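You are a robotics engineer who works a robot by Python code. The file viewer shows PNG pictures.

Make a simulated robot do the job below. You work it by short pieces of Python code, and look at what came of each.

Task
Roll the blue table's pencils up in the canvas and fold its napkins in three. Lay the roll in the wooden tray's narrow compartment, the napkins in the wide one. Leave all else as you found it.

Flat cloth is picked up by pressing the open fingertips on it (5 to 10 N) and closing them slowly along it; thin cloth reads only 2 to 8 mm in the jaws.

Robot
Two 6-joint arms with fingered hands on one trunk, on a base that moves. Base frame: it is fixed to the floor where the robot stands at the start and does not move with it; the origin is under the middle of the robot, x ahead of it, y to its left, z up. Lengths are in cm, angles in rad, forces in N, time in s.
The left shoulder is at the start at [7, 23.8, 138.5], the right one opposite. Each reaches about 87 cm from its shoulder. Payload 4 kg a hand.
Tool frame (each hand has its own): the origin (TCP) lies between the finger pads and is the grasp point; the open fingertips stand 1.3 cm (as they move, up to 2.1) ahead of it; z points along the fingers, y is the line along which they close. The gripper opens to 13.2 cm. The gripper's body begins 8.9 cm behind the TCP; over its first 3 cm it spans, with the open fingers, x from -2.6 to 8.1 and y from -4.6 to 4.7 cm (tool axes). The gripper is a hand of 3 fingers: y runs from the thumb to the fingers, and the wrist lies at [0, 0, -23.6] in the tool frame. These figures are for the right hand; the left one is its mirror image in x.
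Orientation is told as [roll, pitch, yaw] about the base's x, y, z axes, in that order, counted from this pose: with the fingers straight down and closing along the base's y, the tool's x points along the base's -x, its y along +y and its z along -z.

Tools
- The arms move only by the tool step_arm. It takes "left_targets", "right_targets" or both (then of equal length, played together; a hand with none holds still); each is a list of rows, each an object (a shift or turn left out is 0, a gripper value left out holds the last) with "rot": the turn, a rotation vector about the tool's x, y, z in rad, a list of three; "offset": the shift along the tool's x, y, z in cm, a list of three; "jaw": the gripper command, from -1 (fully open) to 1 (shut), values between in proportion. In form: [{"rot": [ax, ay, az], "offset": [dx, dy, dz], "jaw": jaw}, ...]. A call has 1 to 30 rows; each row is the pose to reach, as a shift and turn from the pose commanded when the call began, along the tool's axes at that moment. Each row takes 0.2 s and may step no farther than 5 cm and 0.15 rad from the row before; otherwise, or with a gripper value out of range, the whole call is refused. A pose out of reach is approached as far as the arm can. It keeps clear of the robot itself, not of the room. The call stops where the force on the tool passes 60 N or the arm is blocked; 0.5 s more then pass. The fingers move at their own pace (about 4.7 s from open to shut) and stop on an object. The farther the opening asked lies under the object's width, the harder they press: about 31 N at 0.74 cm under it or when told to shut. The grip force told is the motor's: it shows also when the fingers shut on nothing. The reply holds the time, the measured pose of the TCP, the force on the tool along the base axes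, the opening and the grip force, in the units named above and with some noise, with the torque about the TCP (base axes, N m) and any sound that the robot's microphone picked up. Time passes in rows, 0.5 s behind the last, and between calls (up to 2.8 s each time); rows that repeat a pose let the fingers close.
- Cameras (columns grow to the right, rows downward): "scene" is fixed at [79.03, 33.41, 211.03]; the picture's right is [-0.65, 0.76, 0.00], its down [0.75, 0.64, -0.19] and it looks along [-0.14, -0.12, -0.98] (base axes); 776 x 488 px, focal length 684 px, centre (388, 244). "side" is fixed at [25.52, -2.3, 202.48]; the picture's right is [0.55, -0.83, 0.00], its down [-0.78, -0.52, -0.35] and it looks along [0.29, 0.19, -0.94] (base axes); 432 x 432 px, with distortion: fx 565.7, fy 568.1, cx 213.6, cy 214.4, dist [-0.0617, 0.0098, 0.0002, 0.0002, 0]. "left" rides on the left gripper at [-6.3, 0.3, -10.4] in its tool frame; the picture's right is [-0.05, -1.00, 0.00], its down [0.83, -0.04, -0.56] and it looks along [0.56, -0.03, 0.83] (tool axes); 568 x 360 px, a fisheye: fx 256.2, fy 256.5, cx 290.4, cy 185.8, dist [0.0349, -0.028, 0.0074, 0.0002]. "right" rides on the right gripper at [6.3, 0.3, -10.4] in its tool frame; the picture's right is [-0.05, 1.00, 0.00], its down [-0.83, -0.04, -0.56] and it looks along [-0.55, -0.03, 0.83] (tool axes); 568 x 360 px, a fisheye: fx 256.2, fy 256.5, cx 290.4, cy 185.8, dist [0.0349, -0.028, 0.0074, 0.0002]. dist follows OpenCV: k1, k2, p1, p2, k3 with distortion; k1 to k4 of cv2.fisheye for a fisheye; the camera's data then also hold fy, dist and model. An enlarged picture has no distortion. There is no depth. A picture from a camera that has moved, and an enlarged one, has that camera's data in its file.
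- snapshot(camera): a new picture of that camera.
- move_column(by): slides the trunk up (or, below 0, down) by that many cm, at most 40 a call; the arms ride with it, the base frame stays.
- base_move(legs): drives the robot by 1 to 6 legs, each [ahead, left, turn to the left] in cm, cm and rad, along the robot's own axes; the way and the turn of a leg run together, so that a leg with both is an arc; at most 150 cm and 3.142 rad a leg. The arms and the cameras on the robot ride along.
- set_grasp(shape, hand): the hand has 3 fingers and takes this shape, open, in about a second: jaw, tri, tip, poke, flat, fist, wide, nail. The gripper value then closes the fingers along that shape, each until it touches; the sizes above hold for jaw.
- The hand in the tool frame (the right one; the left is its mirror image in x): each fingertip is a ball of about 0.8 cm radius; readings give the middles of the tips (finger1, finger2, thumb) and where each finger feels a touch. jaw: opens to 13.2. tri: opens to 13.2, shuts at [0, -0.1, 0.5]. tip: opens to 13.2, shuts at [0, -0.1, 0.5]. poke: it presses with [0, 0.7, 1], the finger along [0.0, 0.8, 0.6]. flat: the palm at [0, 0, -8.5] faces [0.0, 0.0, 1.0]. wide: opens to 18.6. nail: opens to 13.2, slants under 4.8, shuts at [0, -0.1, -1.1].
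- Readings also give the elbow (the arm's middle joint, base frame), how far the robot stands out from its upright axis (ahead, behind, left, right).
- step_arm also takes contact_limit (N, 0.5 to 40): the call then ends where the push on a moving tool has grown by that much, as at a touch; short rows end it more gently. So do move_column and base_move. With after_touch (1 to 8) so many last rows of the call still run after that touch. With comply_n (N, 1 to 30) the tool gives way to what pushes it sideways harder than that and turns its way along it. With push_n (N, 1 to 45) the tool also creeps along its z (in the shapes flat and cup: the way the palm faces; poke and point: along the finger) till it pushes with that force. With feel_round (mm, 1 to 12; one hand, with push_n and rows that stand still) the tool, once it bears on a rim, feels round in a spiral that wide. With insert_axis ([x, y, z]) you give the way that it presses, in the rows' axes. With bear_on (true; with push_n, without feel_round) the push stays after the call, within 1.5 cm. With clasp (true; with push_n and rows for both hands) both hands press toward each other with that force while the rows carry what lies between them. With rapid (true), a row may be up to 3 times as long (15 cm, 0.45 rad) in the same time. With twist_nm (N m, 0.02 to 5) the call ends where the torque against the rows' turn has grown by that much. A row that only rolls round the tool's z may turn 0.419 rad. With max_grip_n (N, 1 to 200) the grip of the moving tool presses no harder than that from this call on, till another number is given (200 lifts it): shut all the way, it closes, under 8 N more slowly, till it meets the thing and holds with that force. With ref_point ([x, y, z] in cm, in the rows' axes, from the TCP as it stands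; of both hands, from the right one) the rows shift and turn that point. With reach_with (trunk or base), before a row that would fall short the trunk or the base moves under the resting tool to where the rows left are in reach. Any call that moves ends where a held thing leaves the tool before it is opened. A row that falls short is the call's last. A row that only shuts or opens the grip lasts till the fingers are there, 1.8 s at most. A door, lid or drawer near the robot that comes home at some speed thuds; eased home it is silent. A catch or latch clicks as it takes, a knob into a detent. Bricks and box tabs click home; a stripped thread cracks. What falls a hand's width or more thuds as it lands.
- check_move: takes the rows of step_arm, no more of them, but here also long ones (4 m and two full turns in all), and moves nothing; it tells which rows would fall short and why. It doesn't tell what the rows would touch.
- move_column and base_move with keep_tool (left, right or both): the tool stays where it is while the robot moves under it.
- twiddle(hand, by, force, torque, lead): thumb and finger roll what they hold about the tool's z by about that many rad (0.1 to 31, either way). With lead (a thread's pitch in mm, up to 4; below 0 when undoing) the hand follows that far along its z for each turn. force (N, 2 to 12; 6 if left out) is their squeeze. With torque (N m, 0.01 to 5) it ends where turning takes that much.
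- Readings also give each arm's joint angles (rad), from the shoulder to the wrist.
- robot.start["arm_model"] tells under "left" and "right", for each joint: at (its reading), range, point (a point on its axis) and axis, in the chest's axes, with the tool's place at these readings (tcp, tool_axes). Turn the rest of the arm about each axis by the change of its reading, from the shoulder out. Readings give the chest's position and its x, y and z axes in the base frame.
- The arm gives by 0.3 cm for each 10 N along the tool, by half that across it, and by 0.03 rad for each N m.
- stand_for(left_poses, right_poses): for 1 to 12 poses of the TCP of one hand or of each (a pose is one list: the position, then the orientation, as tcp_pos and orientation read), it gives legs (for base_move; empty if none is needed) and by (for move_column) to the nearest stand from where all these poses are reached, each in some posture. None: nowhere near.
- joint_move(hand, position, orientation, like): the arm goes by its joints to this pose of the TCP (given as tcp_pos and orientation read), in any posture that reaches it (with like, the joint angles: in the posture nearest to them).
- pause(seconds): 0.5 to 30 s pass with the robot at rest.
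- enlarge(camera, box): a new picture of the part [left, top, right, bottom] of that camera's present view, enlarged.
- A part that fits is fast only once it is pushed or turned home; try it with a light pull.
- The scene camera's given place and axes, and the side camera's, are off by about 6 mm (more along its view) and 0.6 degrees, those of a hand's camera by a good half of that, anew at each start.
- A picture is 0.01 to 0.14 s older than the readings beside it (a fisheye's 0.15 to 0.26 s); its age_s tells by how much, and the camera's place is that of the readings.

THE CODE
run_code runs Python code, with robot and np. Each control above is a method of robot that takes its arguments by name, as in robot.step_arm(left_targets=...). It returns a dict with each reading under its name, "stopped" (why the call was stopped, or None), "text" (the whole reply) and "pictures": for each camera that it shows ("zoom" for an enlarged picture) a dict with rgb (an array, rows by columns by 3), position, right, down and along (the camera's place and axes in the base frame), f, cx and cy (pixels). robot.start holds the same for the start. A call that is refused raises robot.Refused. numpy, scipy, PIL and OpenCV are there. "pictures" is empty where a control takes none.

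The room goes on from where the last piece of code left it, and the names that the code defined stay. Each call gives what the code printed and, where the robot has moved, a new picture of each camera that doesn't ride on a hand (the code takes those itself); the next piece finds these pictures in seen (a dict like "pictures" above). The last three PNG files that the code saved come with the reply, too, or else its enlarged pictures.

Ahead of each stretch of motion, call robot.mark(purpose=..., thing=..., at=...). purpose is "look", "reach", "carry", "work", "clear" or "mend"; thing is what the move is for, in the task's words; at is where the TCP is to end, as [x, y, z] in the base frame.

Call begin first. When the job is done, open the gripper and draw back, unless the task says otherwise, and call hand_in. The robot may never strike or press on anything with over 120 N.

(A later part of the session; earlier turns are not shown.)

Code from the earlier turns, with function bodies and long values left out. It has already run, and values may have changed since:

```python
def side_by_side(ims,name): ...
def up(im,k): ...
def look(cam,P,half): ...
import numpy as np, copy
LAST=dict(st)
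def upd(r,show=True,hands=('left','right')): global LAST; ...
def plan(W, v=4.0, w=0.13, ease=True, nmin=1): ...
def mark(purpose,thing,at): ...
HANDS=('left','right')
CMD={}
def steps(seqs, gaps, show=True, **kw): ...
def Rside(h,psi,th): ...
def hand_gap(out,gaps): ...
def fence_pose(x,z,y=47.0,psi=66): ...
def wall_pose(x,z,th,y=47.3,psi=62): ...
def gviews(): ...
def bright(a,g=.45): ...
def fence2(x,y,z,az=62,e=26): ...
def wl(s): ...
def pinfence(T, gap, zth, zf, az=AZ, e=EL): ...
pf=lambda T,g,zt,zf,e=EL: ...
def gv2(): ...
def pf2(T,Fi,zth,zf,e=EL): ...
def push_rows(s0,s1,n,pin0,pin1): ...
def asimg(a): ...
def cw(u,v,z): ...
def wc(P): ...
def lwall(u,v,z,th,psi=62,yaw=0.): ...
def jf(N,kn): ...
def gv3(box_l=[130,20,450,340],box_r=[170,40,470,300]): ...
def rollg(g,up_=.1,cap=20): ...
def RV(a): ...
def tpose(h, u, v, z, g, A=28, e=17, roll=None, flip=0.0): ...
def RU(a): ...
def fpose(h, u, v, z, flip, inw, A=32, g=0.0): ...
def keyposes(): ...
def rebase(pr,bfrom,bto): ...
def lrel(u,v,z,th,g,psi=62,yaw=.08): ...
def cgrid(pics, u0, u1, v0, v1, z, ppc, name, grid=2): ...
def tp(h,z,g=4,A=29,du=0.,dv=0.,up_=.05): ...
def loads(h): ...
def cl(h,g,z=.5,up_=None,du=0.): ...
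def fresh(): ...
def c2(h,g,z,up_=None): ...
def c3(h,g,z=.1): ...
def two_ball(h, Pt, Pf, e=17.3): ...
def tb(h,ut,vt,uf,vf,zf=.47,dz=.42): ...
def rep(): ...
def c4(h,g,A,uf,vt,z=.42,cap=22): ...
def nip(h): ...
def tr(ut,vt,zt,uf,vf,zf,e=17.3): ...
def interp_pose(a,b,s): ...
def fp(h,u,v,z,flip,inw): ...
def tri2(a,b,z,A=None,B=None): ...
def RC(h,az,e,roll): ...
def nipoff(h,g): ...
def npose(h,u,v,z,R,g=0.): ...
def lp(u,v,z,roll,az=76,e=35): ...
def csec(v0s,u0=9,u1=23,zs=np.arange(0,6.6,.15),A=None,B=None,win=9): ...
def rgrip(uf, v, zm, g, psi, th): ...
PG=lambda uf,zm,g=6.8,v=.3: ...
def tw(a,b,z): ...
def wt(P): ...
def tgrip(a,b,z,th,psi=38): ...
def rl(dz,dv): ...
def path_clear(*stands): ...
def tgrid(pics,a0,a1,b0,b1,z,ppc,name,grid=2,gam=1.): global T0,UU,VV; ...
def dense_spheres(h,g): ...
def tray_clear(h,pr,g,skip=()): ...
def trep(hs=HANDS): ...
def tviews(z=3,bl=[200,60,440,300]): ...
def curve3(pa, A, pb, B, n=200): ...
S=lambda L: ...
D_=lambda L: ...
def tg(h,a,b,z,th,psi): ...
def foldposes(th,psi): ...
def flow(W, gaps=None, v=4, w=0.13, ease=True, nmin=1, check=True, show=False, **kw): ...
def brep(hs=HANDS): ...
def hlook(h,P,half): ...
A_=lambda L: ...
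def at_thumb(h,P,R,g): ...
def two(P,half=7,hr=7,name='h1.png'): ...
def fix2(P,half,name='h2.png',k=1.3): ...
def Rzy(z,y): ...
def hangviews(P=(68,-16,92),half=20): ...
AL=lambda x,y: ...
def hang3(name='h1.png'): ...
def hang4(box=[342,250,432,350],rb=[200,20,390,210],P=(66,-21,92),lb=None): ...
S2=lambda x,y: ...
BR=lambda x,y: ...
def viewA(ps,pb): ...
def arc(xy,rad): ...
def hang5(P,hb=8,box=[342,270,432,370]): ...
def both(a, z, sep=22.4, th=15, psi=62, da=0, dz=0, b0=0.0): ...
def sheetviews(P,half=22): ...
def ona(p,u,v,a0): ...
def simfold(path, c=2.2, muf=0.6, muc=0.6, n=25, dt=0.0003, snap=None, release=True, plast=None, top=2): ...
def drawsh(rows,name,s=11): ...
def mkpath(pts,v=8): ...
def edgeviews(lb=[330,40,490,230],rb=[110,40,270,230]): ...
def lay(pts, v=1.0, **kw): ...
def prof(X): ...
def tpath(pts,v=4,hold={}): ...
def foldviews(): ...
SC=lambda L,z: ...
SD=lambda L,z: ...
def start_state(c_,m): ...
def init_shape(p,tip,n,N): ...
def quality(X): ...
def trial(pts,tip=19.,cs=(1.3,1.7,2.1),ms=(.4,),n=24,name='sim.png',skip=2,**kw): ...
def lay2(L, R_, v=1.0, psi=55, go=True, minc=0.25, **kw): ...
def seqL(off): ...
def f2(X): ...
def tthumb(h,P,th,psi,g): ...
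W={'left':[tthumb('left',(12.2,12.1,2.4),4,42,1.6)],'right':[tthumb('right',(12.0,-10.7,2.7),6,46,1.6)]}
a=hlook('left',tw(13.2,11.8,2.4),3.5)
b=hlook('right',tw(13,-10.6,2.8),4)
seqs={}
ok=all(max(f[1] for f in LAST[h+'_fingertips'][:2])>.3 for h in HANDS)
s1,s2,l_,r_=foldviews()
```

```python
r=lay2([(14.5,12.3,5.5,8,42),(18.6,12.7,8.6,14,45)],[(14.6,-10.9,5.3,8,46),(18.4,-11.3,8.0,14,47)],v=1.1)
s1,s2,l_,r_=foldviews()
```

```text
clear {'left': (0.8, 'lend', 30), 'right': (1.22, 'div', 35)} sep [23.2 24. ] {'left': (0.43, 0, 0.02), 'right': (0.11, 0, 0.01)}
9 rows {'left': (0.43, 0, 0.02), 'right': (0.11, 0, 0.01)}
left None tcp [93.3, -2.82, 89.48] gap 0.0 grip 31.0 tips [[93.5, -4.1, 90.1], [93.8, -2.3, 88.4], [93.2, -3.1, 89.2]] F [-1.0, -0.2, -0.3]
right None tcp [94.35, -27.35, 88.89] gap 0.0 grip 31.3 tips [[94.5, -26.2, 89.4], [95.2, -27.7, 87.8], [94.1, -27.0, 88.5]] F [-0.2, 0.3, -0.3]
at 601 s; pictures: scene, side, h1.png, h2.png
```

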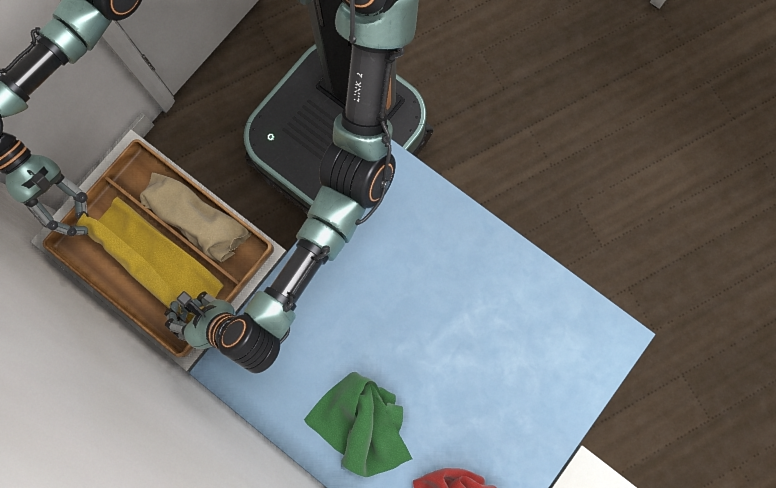

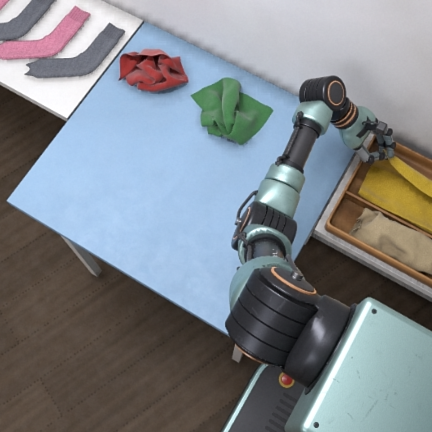

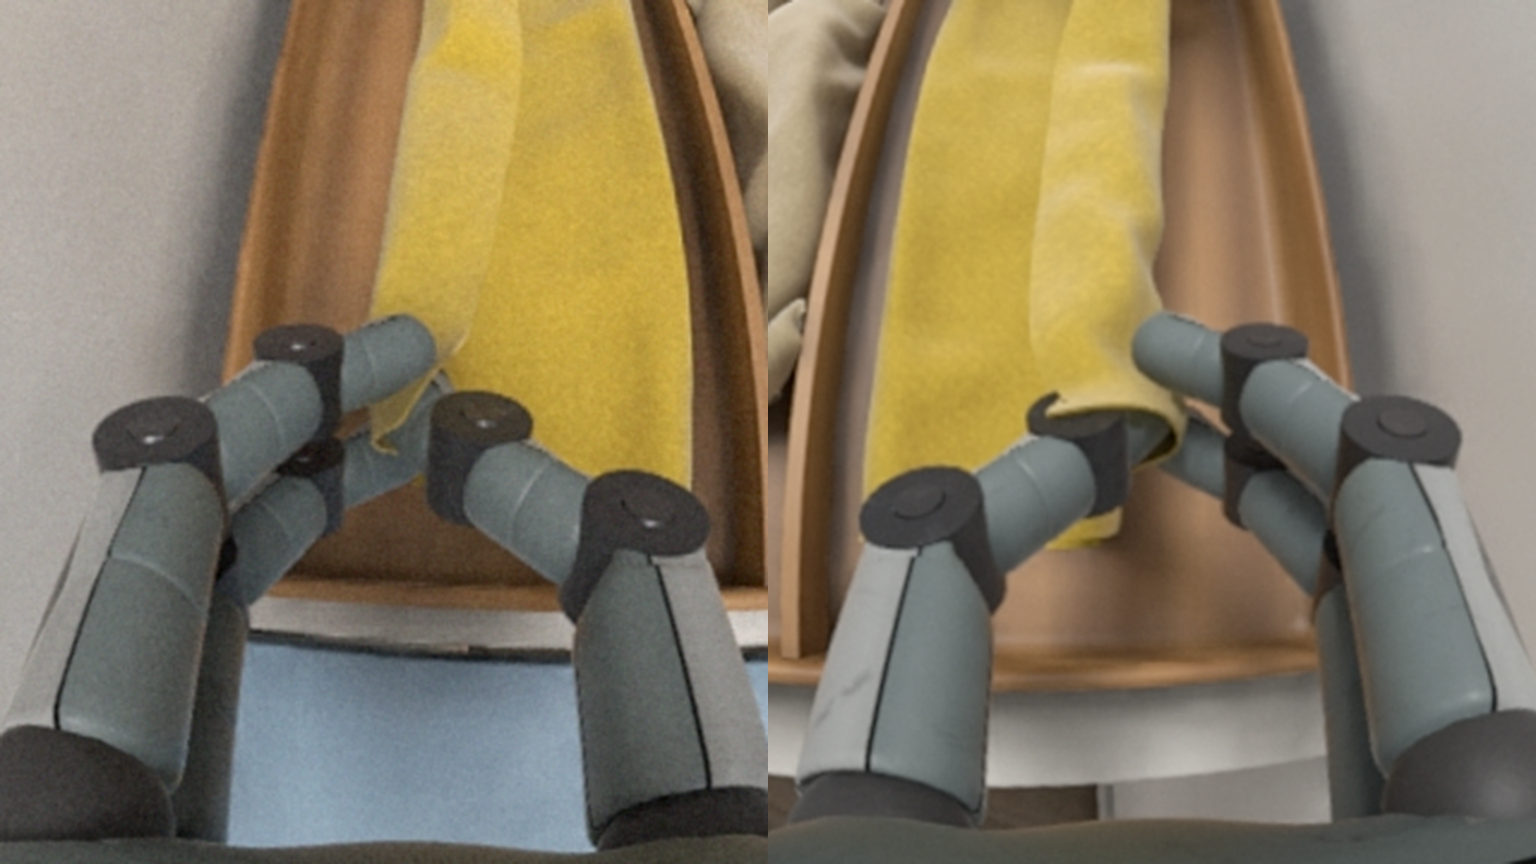

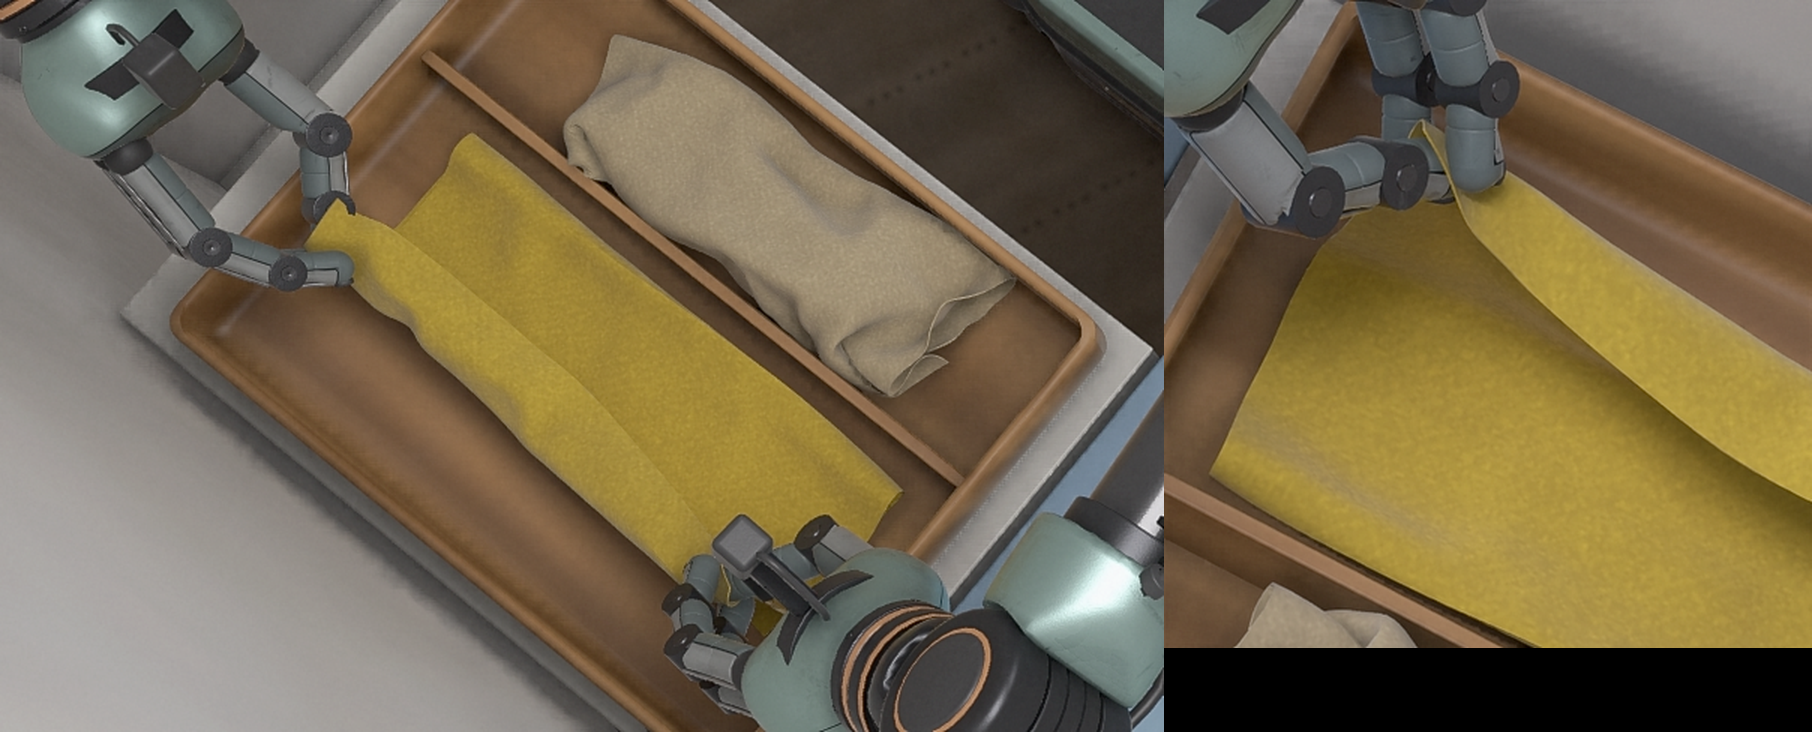

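```python
r=lay2([(20.8,13.0,7.7,8,42)],[(20.3,-12.0,7.1,8,45)],v=.6)
r=upd(robot.pause(seconds=.5),False); trep()
s1,s2,l_,r_=foldviews()
```

```text
clear {'left': (1.74, 'wall', 3), 'right': (2.21, 'wall', 7)} sep [25.] {'left': (0.45, 5, 0.01), 'right': (0.16, 0, 0.01)}
6 rows {'left': (0.45, 5, 0.01), 'right': (0.16, 0, 0.01)}
left None tcp [95.52, -2.45, 88.65] gap 0.0 grip 31.3 tips [[95.8, -3.7, 89.2], [95.9, -1.9, 87.6], [95.4, -2.7, 88.3]] F [-0.9, -0.4, 0.1]
right None tcp [96.32, -28.01, 88.01] gap 0.0 grip 30.7 tips [[96.5, -26.8, 88.5], [97.0, -28.5, 86.9], [96.0, -27.6, 87.7]] F [-0.3, 0.1, -0.6]
left None gap 0.0 grip 31.8 [[20.93, 11.97, 8.54], [21.08, 13.78, 6.97], [20.56, 13.01, 7.71]] F [-0.8, -0.6, 0.0]
right None gap 0.0 grip 31.2 [[20.5, -11.06, 7.84], [20.92, -12.74, 6.22], [19.96, -11.88, 7.01]] F [-0.4, 0.4, -1.0]
at 603 s; pictures: scene, side, h1.png, h2.png
```

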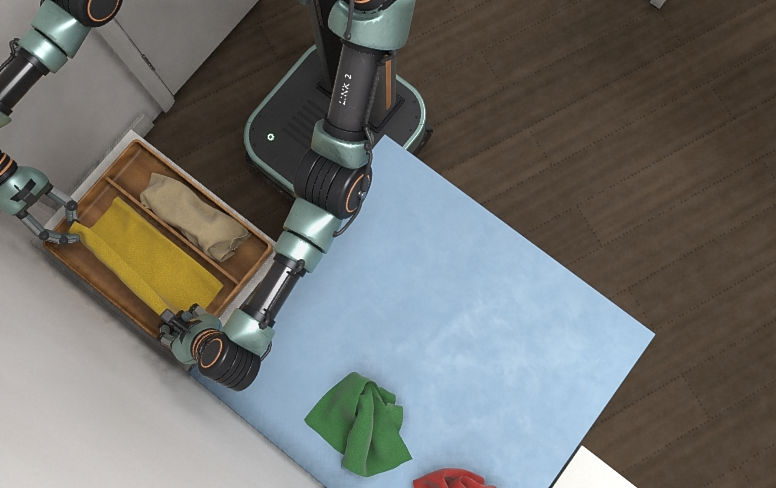

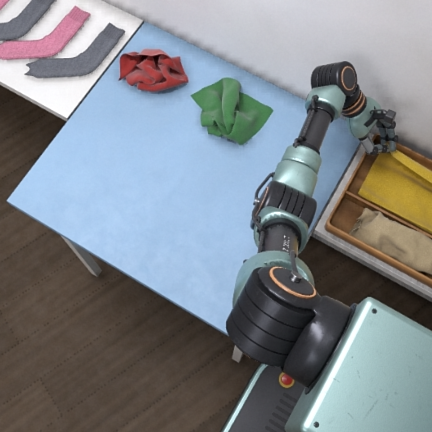

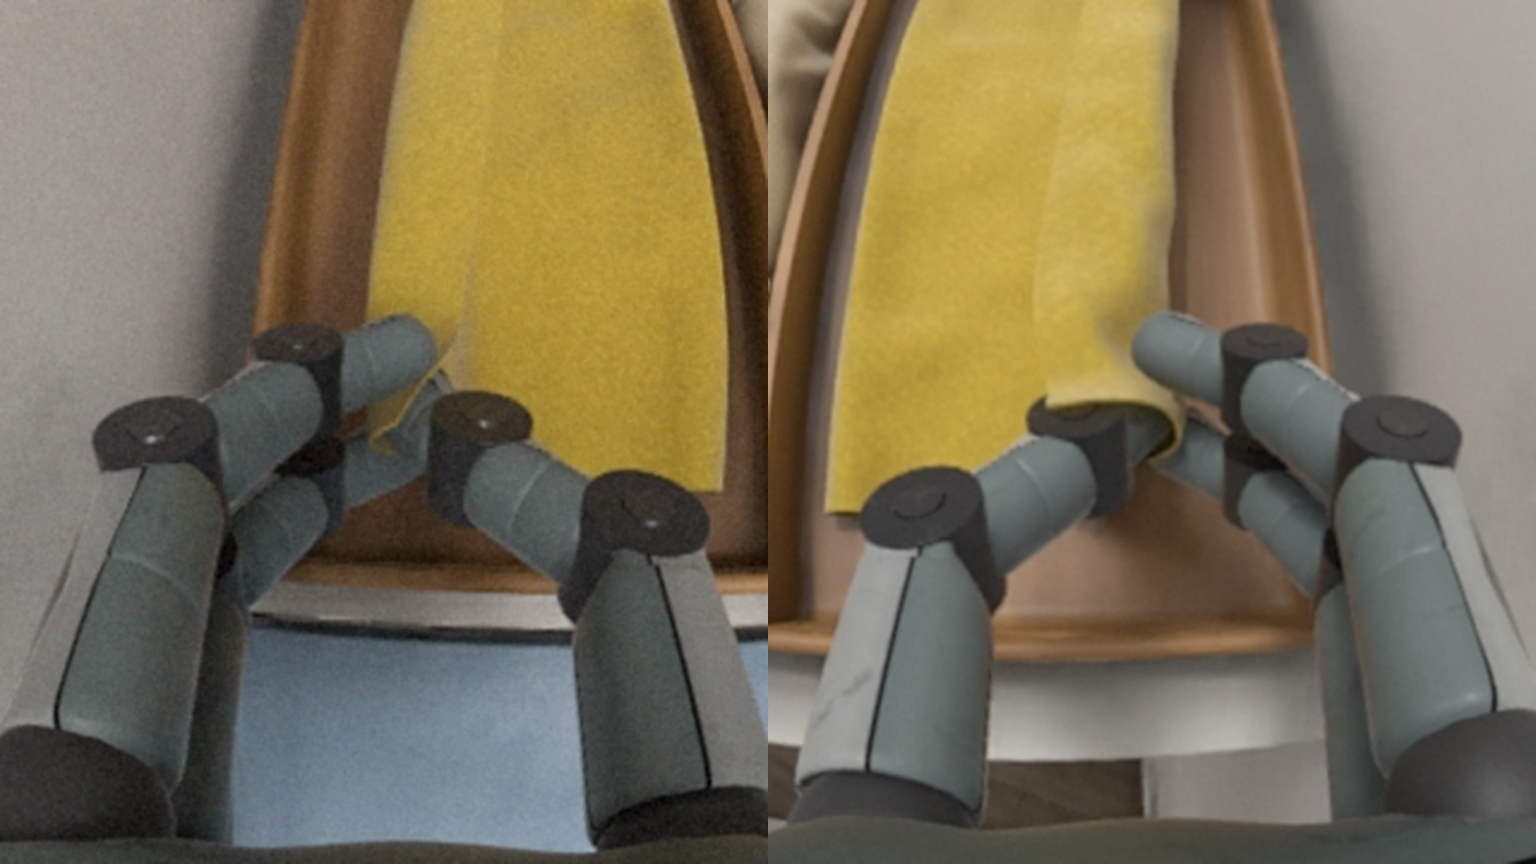

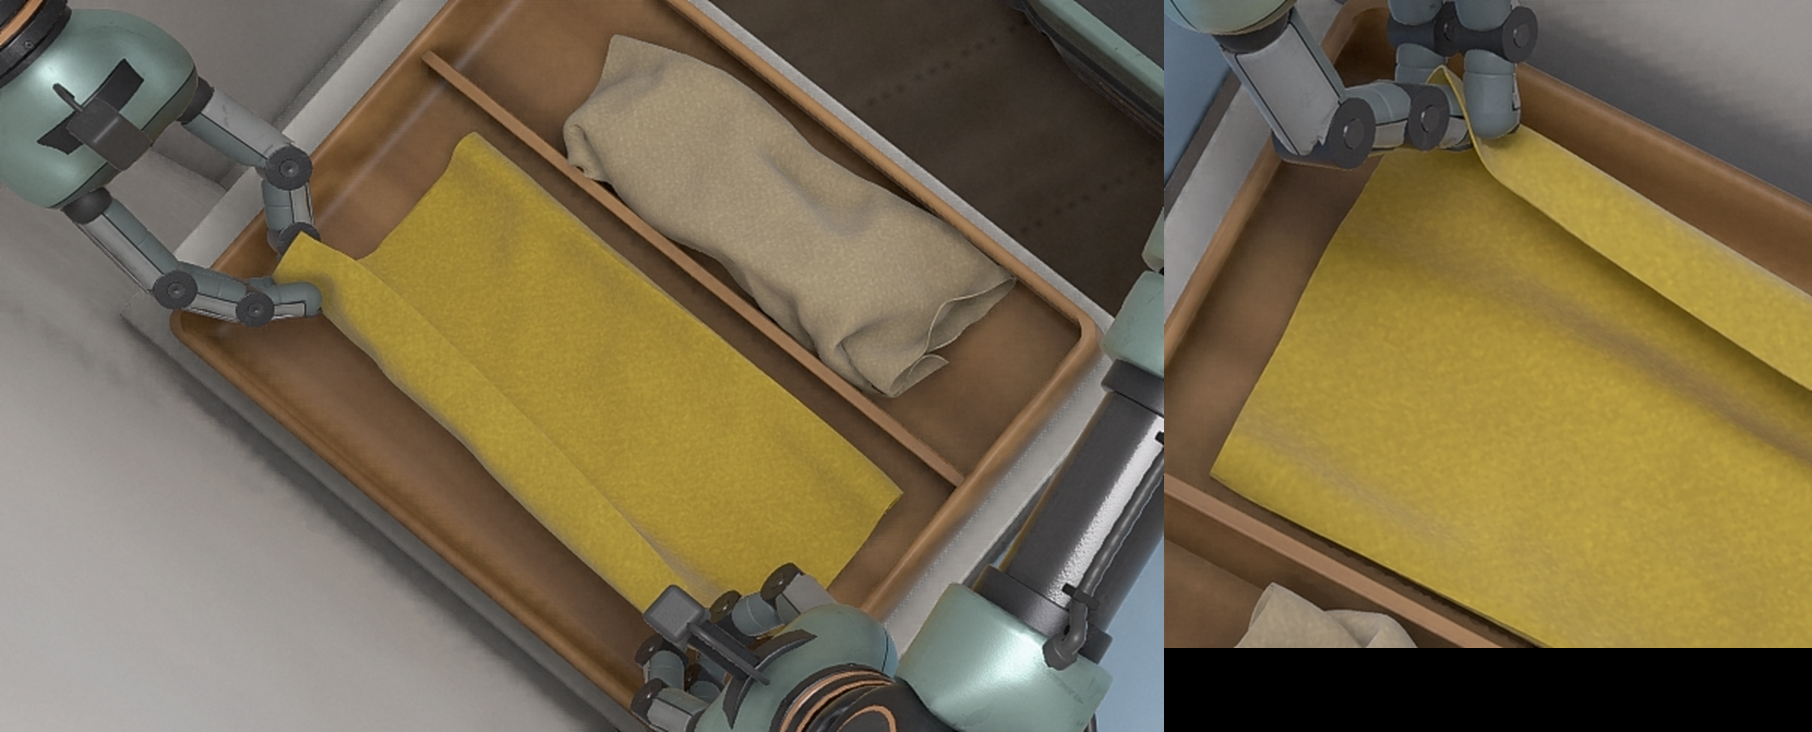

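```python
L=[(18.6,13.0,5.8,6,38),(16.4,13.0,3.8,4,32),(14.7,13.0,2.35,2,28)]
Rr=[(18.4,-12.0,5.3,6,42),(16.5,-12.0,3.6,4,38),(14.9,-12.0,2.3,2,35)]
mark('work','yellow napkin',tw(14.9,-12,2.3))
r=lay2(L,Rr,v=1.)
s1,s2,l_,r_=foldviews()
```

```text
clear {'left': (0.48, 'lend', 29), 'right': (0.68, 'floor', 5)} sep [25. 25. 25.] {'left': (0.36, 9, 0.02), 'right': (0.09, 9, 0.01)}
10 rows {'left': (0.36, 9, 0.02), 'right': (0.09, 9, 0.01)}
left None tcp [89.47, -2.83, 83.31] gap 0.0 grip 31.1 tips [[89.7, -4.1, 83.5], [89.6, -1.9, 82.4], [89.4, -3.0, 83.0]] F [-0.3, -0.7, 0.2]
right None tcp [90.98, -28.15, 83.22] gap 0.0 grip 31.1 tips [[91.2, -26.9, 83.5], [91.5, -28.8, 82.0], [90.7, -27.9, 82.8]] F [0.1, 0.1, -0.7]
at 606 s; pictures: scene, side, h1.png, h2.png
```

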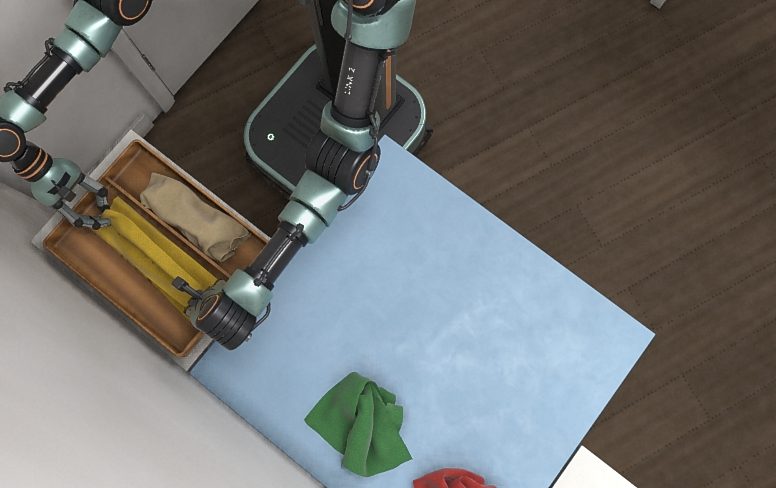

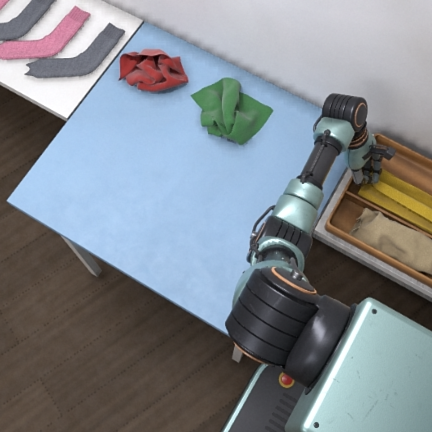

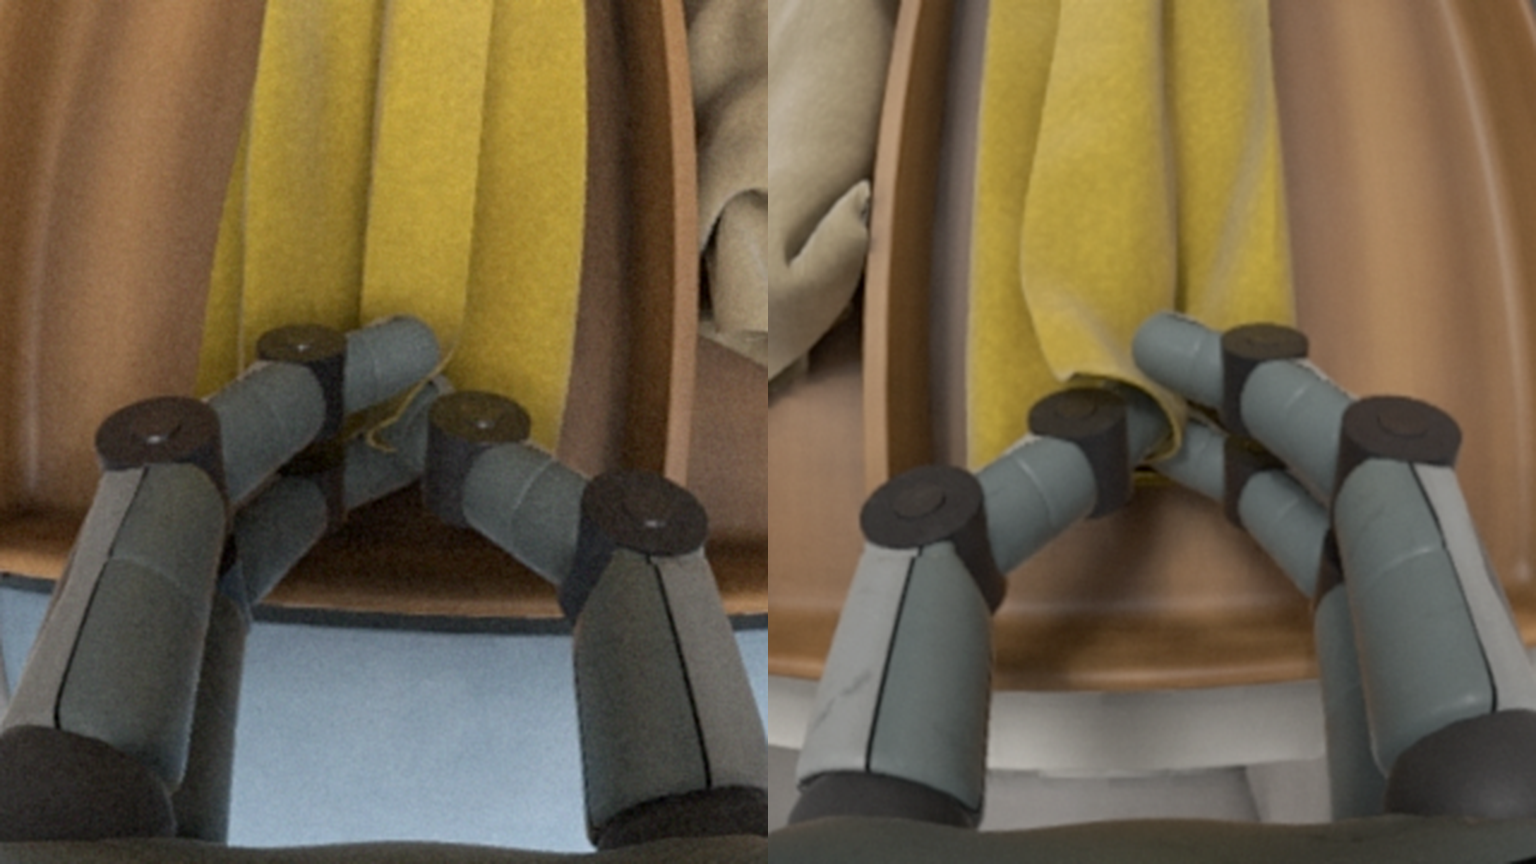

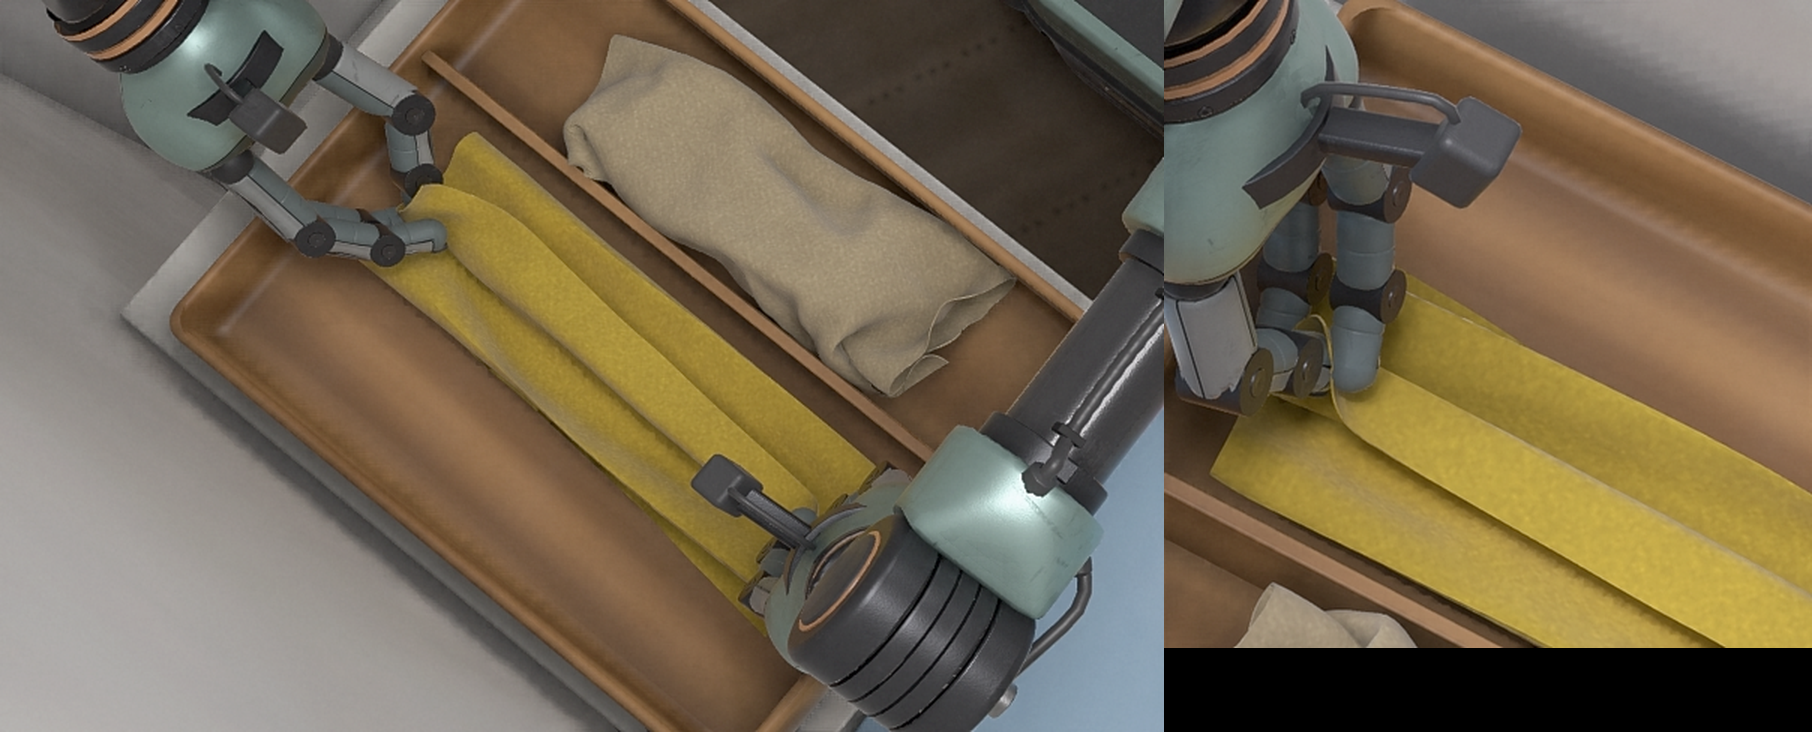

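```python
seqs={}
for h in HANDS:
    p,R=CMD[h]; seqs[h]=[(p-R[:,1]*d,R) for d in (.15,.5,.9,1.25,1.45,1.5)]
    print(h,tray_clear(h,seqs[h][-1],1.6))
mark('clear','yellow napkin',seqs['right'][-1][0])
r=steps(seqs,[1.6]*6,show=False); trep()
s1,s2,l_,r_=foldviews()
```

```text
left (0.46, 'lend', 29)
right (0.66, 'floor', 5)
left None gap 1.65 grip 0.1 [[14.73, 11.97, 2.88], [14.85, 14.03, 1.73], [11.38, 12.97, 2.3]] F [-0.2, -0.4, 0.2]
right None gap 1.71 grip 0.1 [[15.01, -10.86, 2.96], [15.05, -12.92, 1.52], [11.72, -11.98, 2.15]] F [-0.1, 0.1, -0.9]
at 607 s; pictures: scene, side, h1.png, h2.png
```

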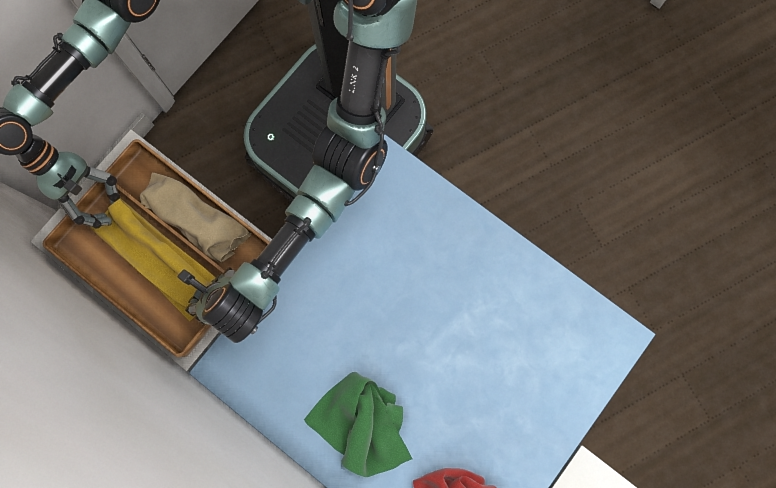

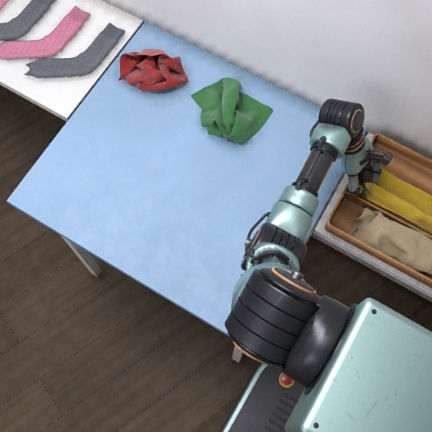

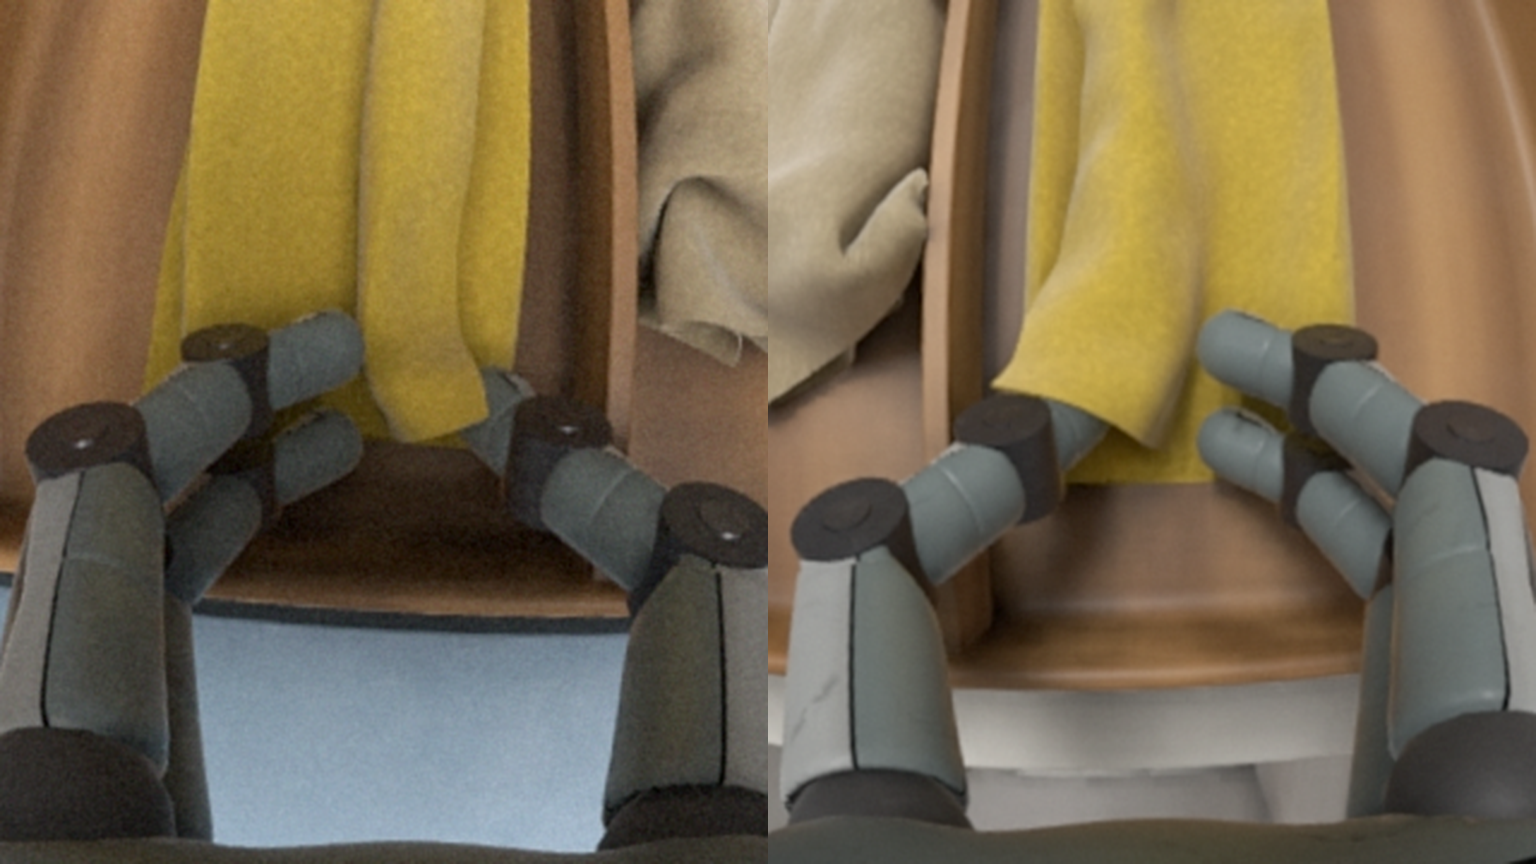

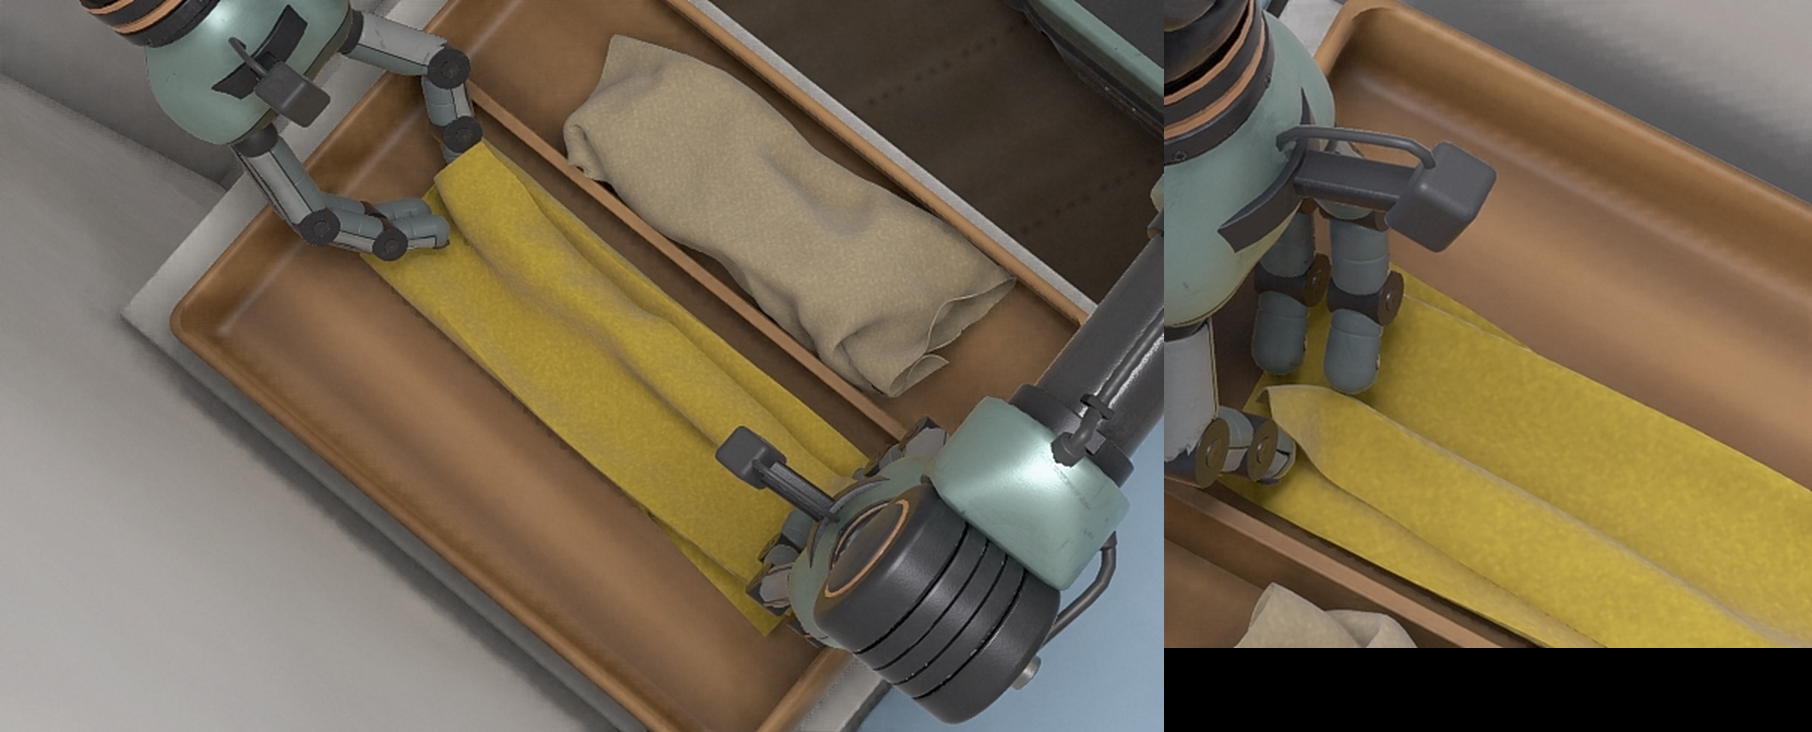

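```python
W={'left':[tthumb('left',P,2,ps,1.6) for P,ps in [((11.1,13.8,2.8),24),((11.0,14.7,4.0),22),((11.0,15.6,7),26),((10,17,11),35)]],
   'right':[tthumb('right',P,2,ps,1.6) for P,ps in [((11.3,-13.2,2.5),32),((11.1,-14.5,3.8),30),((11,-15.8,7),32),((10,-17,11),38)]]}
out,kn=plan({h:[CMD[h]]+W[h] for h in W},[.6,.8,1.6,2.5],.08); print({h:[tray_clear(h,x,1.6)[0] for x in out[h]] for h in HANDS})
assert all(min(tray_clear(h,x,1.6)[0] for x in out[h])>.2 for h in HANDS)
mark('clear','yellow napkin',W['right'][-1][0])
r=flow(W,{'left':1.6,'right':1.6},v=[.6,.8,1.6,2.5],w=.08)
s1,s2,l_,r_=foldviews()
tgrid([look('scene',tw(14,0,1),19),look('side',tw(14,6,1),13)],7,27,-17,17,.8,23,'t.png',grid=2,gam=.85)
```

```text
{'left': [0.4, 0.32, 0.14, 0.03, -0.0, 0.2, 1.47, 3.03, 4.96, 6.04], 'right': [0.58, 0.26, 0.05, -0.2, -0.28, -0.09, 1.32, 3.0, 4.95, 6.02]}
Traceback (most recent call last):
  File "code268", line 4, in <module>
    assert all(min(tray_clear(h,x,1.6)[0] for x in out[h])>.2 for h in HANDS)
           ~~~^^^^^^^^^^^^^^^^^^^^^^^^^^^^^^^^^^^^^^^^^^^^^^^^^^^^^^^^^^^^^^^
AssertionError
at 607 s; pictures: none, as the robot has not moved
```

```python
print({h:[tray_clear(h,x,1.6)[1:] for x in out[h][:6]] for h in HANDS})
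W={'left':[tthumb('left',P,0,ps,1.6) for P,ps in [((11.3,13.7,2.9),24),((11.2,14.4,4.2),22),((11.0,15.4,7),26),((10,17,11),35)]],
   'right':[tthumb('right',P,0,ps,1.6) for P,ps in [((11.6,-13.0,2.7),31),((11.5,-13.9,4.0),29),((11.2,-15.2,7),32),((10,-17,11),38)]]}
out,kn=plan({h:[CMD[h]]+W[h] for h in W},[.6,.8,1.6,2.5],.08); print({h:[tray_clear(h,x,1.6)[0] for x in out[h]] for h in HANDS})
assert all(min(tray_clear(h,x,1.6)[0] for x in out[h])>.2 for h in HANDS)
mark('clear','yellow napkin',W['right'][-1][0])
r=flow(W,{'left':1.6,'right':1.6},v=[.6,.8,1.6,2.5],w=.08)
s1,s2,l_,r_=foldviews()
tgrid([look('scene',tw(14,0,1),19),look('side',tw(14,6,1),13)],7,27,-17,17,.8,23,'t.png',grid=2,gam=.85)
```

```text
{'left': [('lend', 29), ('lend', 2), ('lend', 2), ('lend', 28), ('lend', 0), ('lend', 0)], 'right': [('rend', 33), ('rend', 32), ('rend', 32), ('rend', 6), ('rend', 31), ('rend', 4)]}
{'left': [0.39, 0.3, 0.23, 0.23, 0.33, 1.37, 2.85, 4.81, 5.92], 'right': [0.6, 0.33, 0.26, 0.31, 0.36, 1.23, 2.82, 4.79, 5.9]}
9 rows {'left': (0.19, 8, 0.01), 'right': (0.07, 3, 0.02)}
left None tcp [86.2, 1.12, 91.96] gap 1.63 grip 0.1 tips [[87.8, 0.0, 92.2], [87.8, 1.9, 90.8], [84.5, 0.8, 91.6]] F [-0.6, -0.4, -0.1]
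right None tcp [87.94, -33.33, 91.91] gap 1.67 grip 0.1 tips [[89.5, -31.9, 92.3], [89.6, -33.9, 90.8], [86.3, -33.2, 91.6]] F [-0.5, 0.1, -0.6]
at 609 s; pictures: scene, side, h1.png, h2.png, t.png
```

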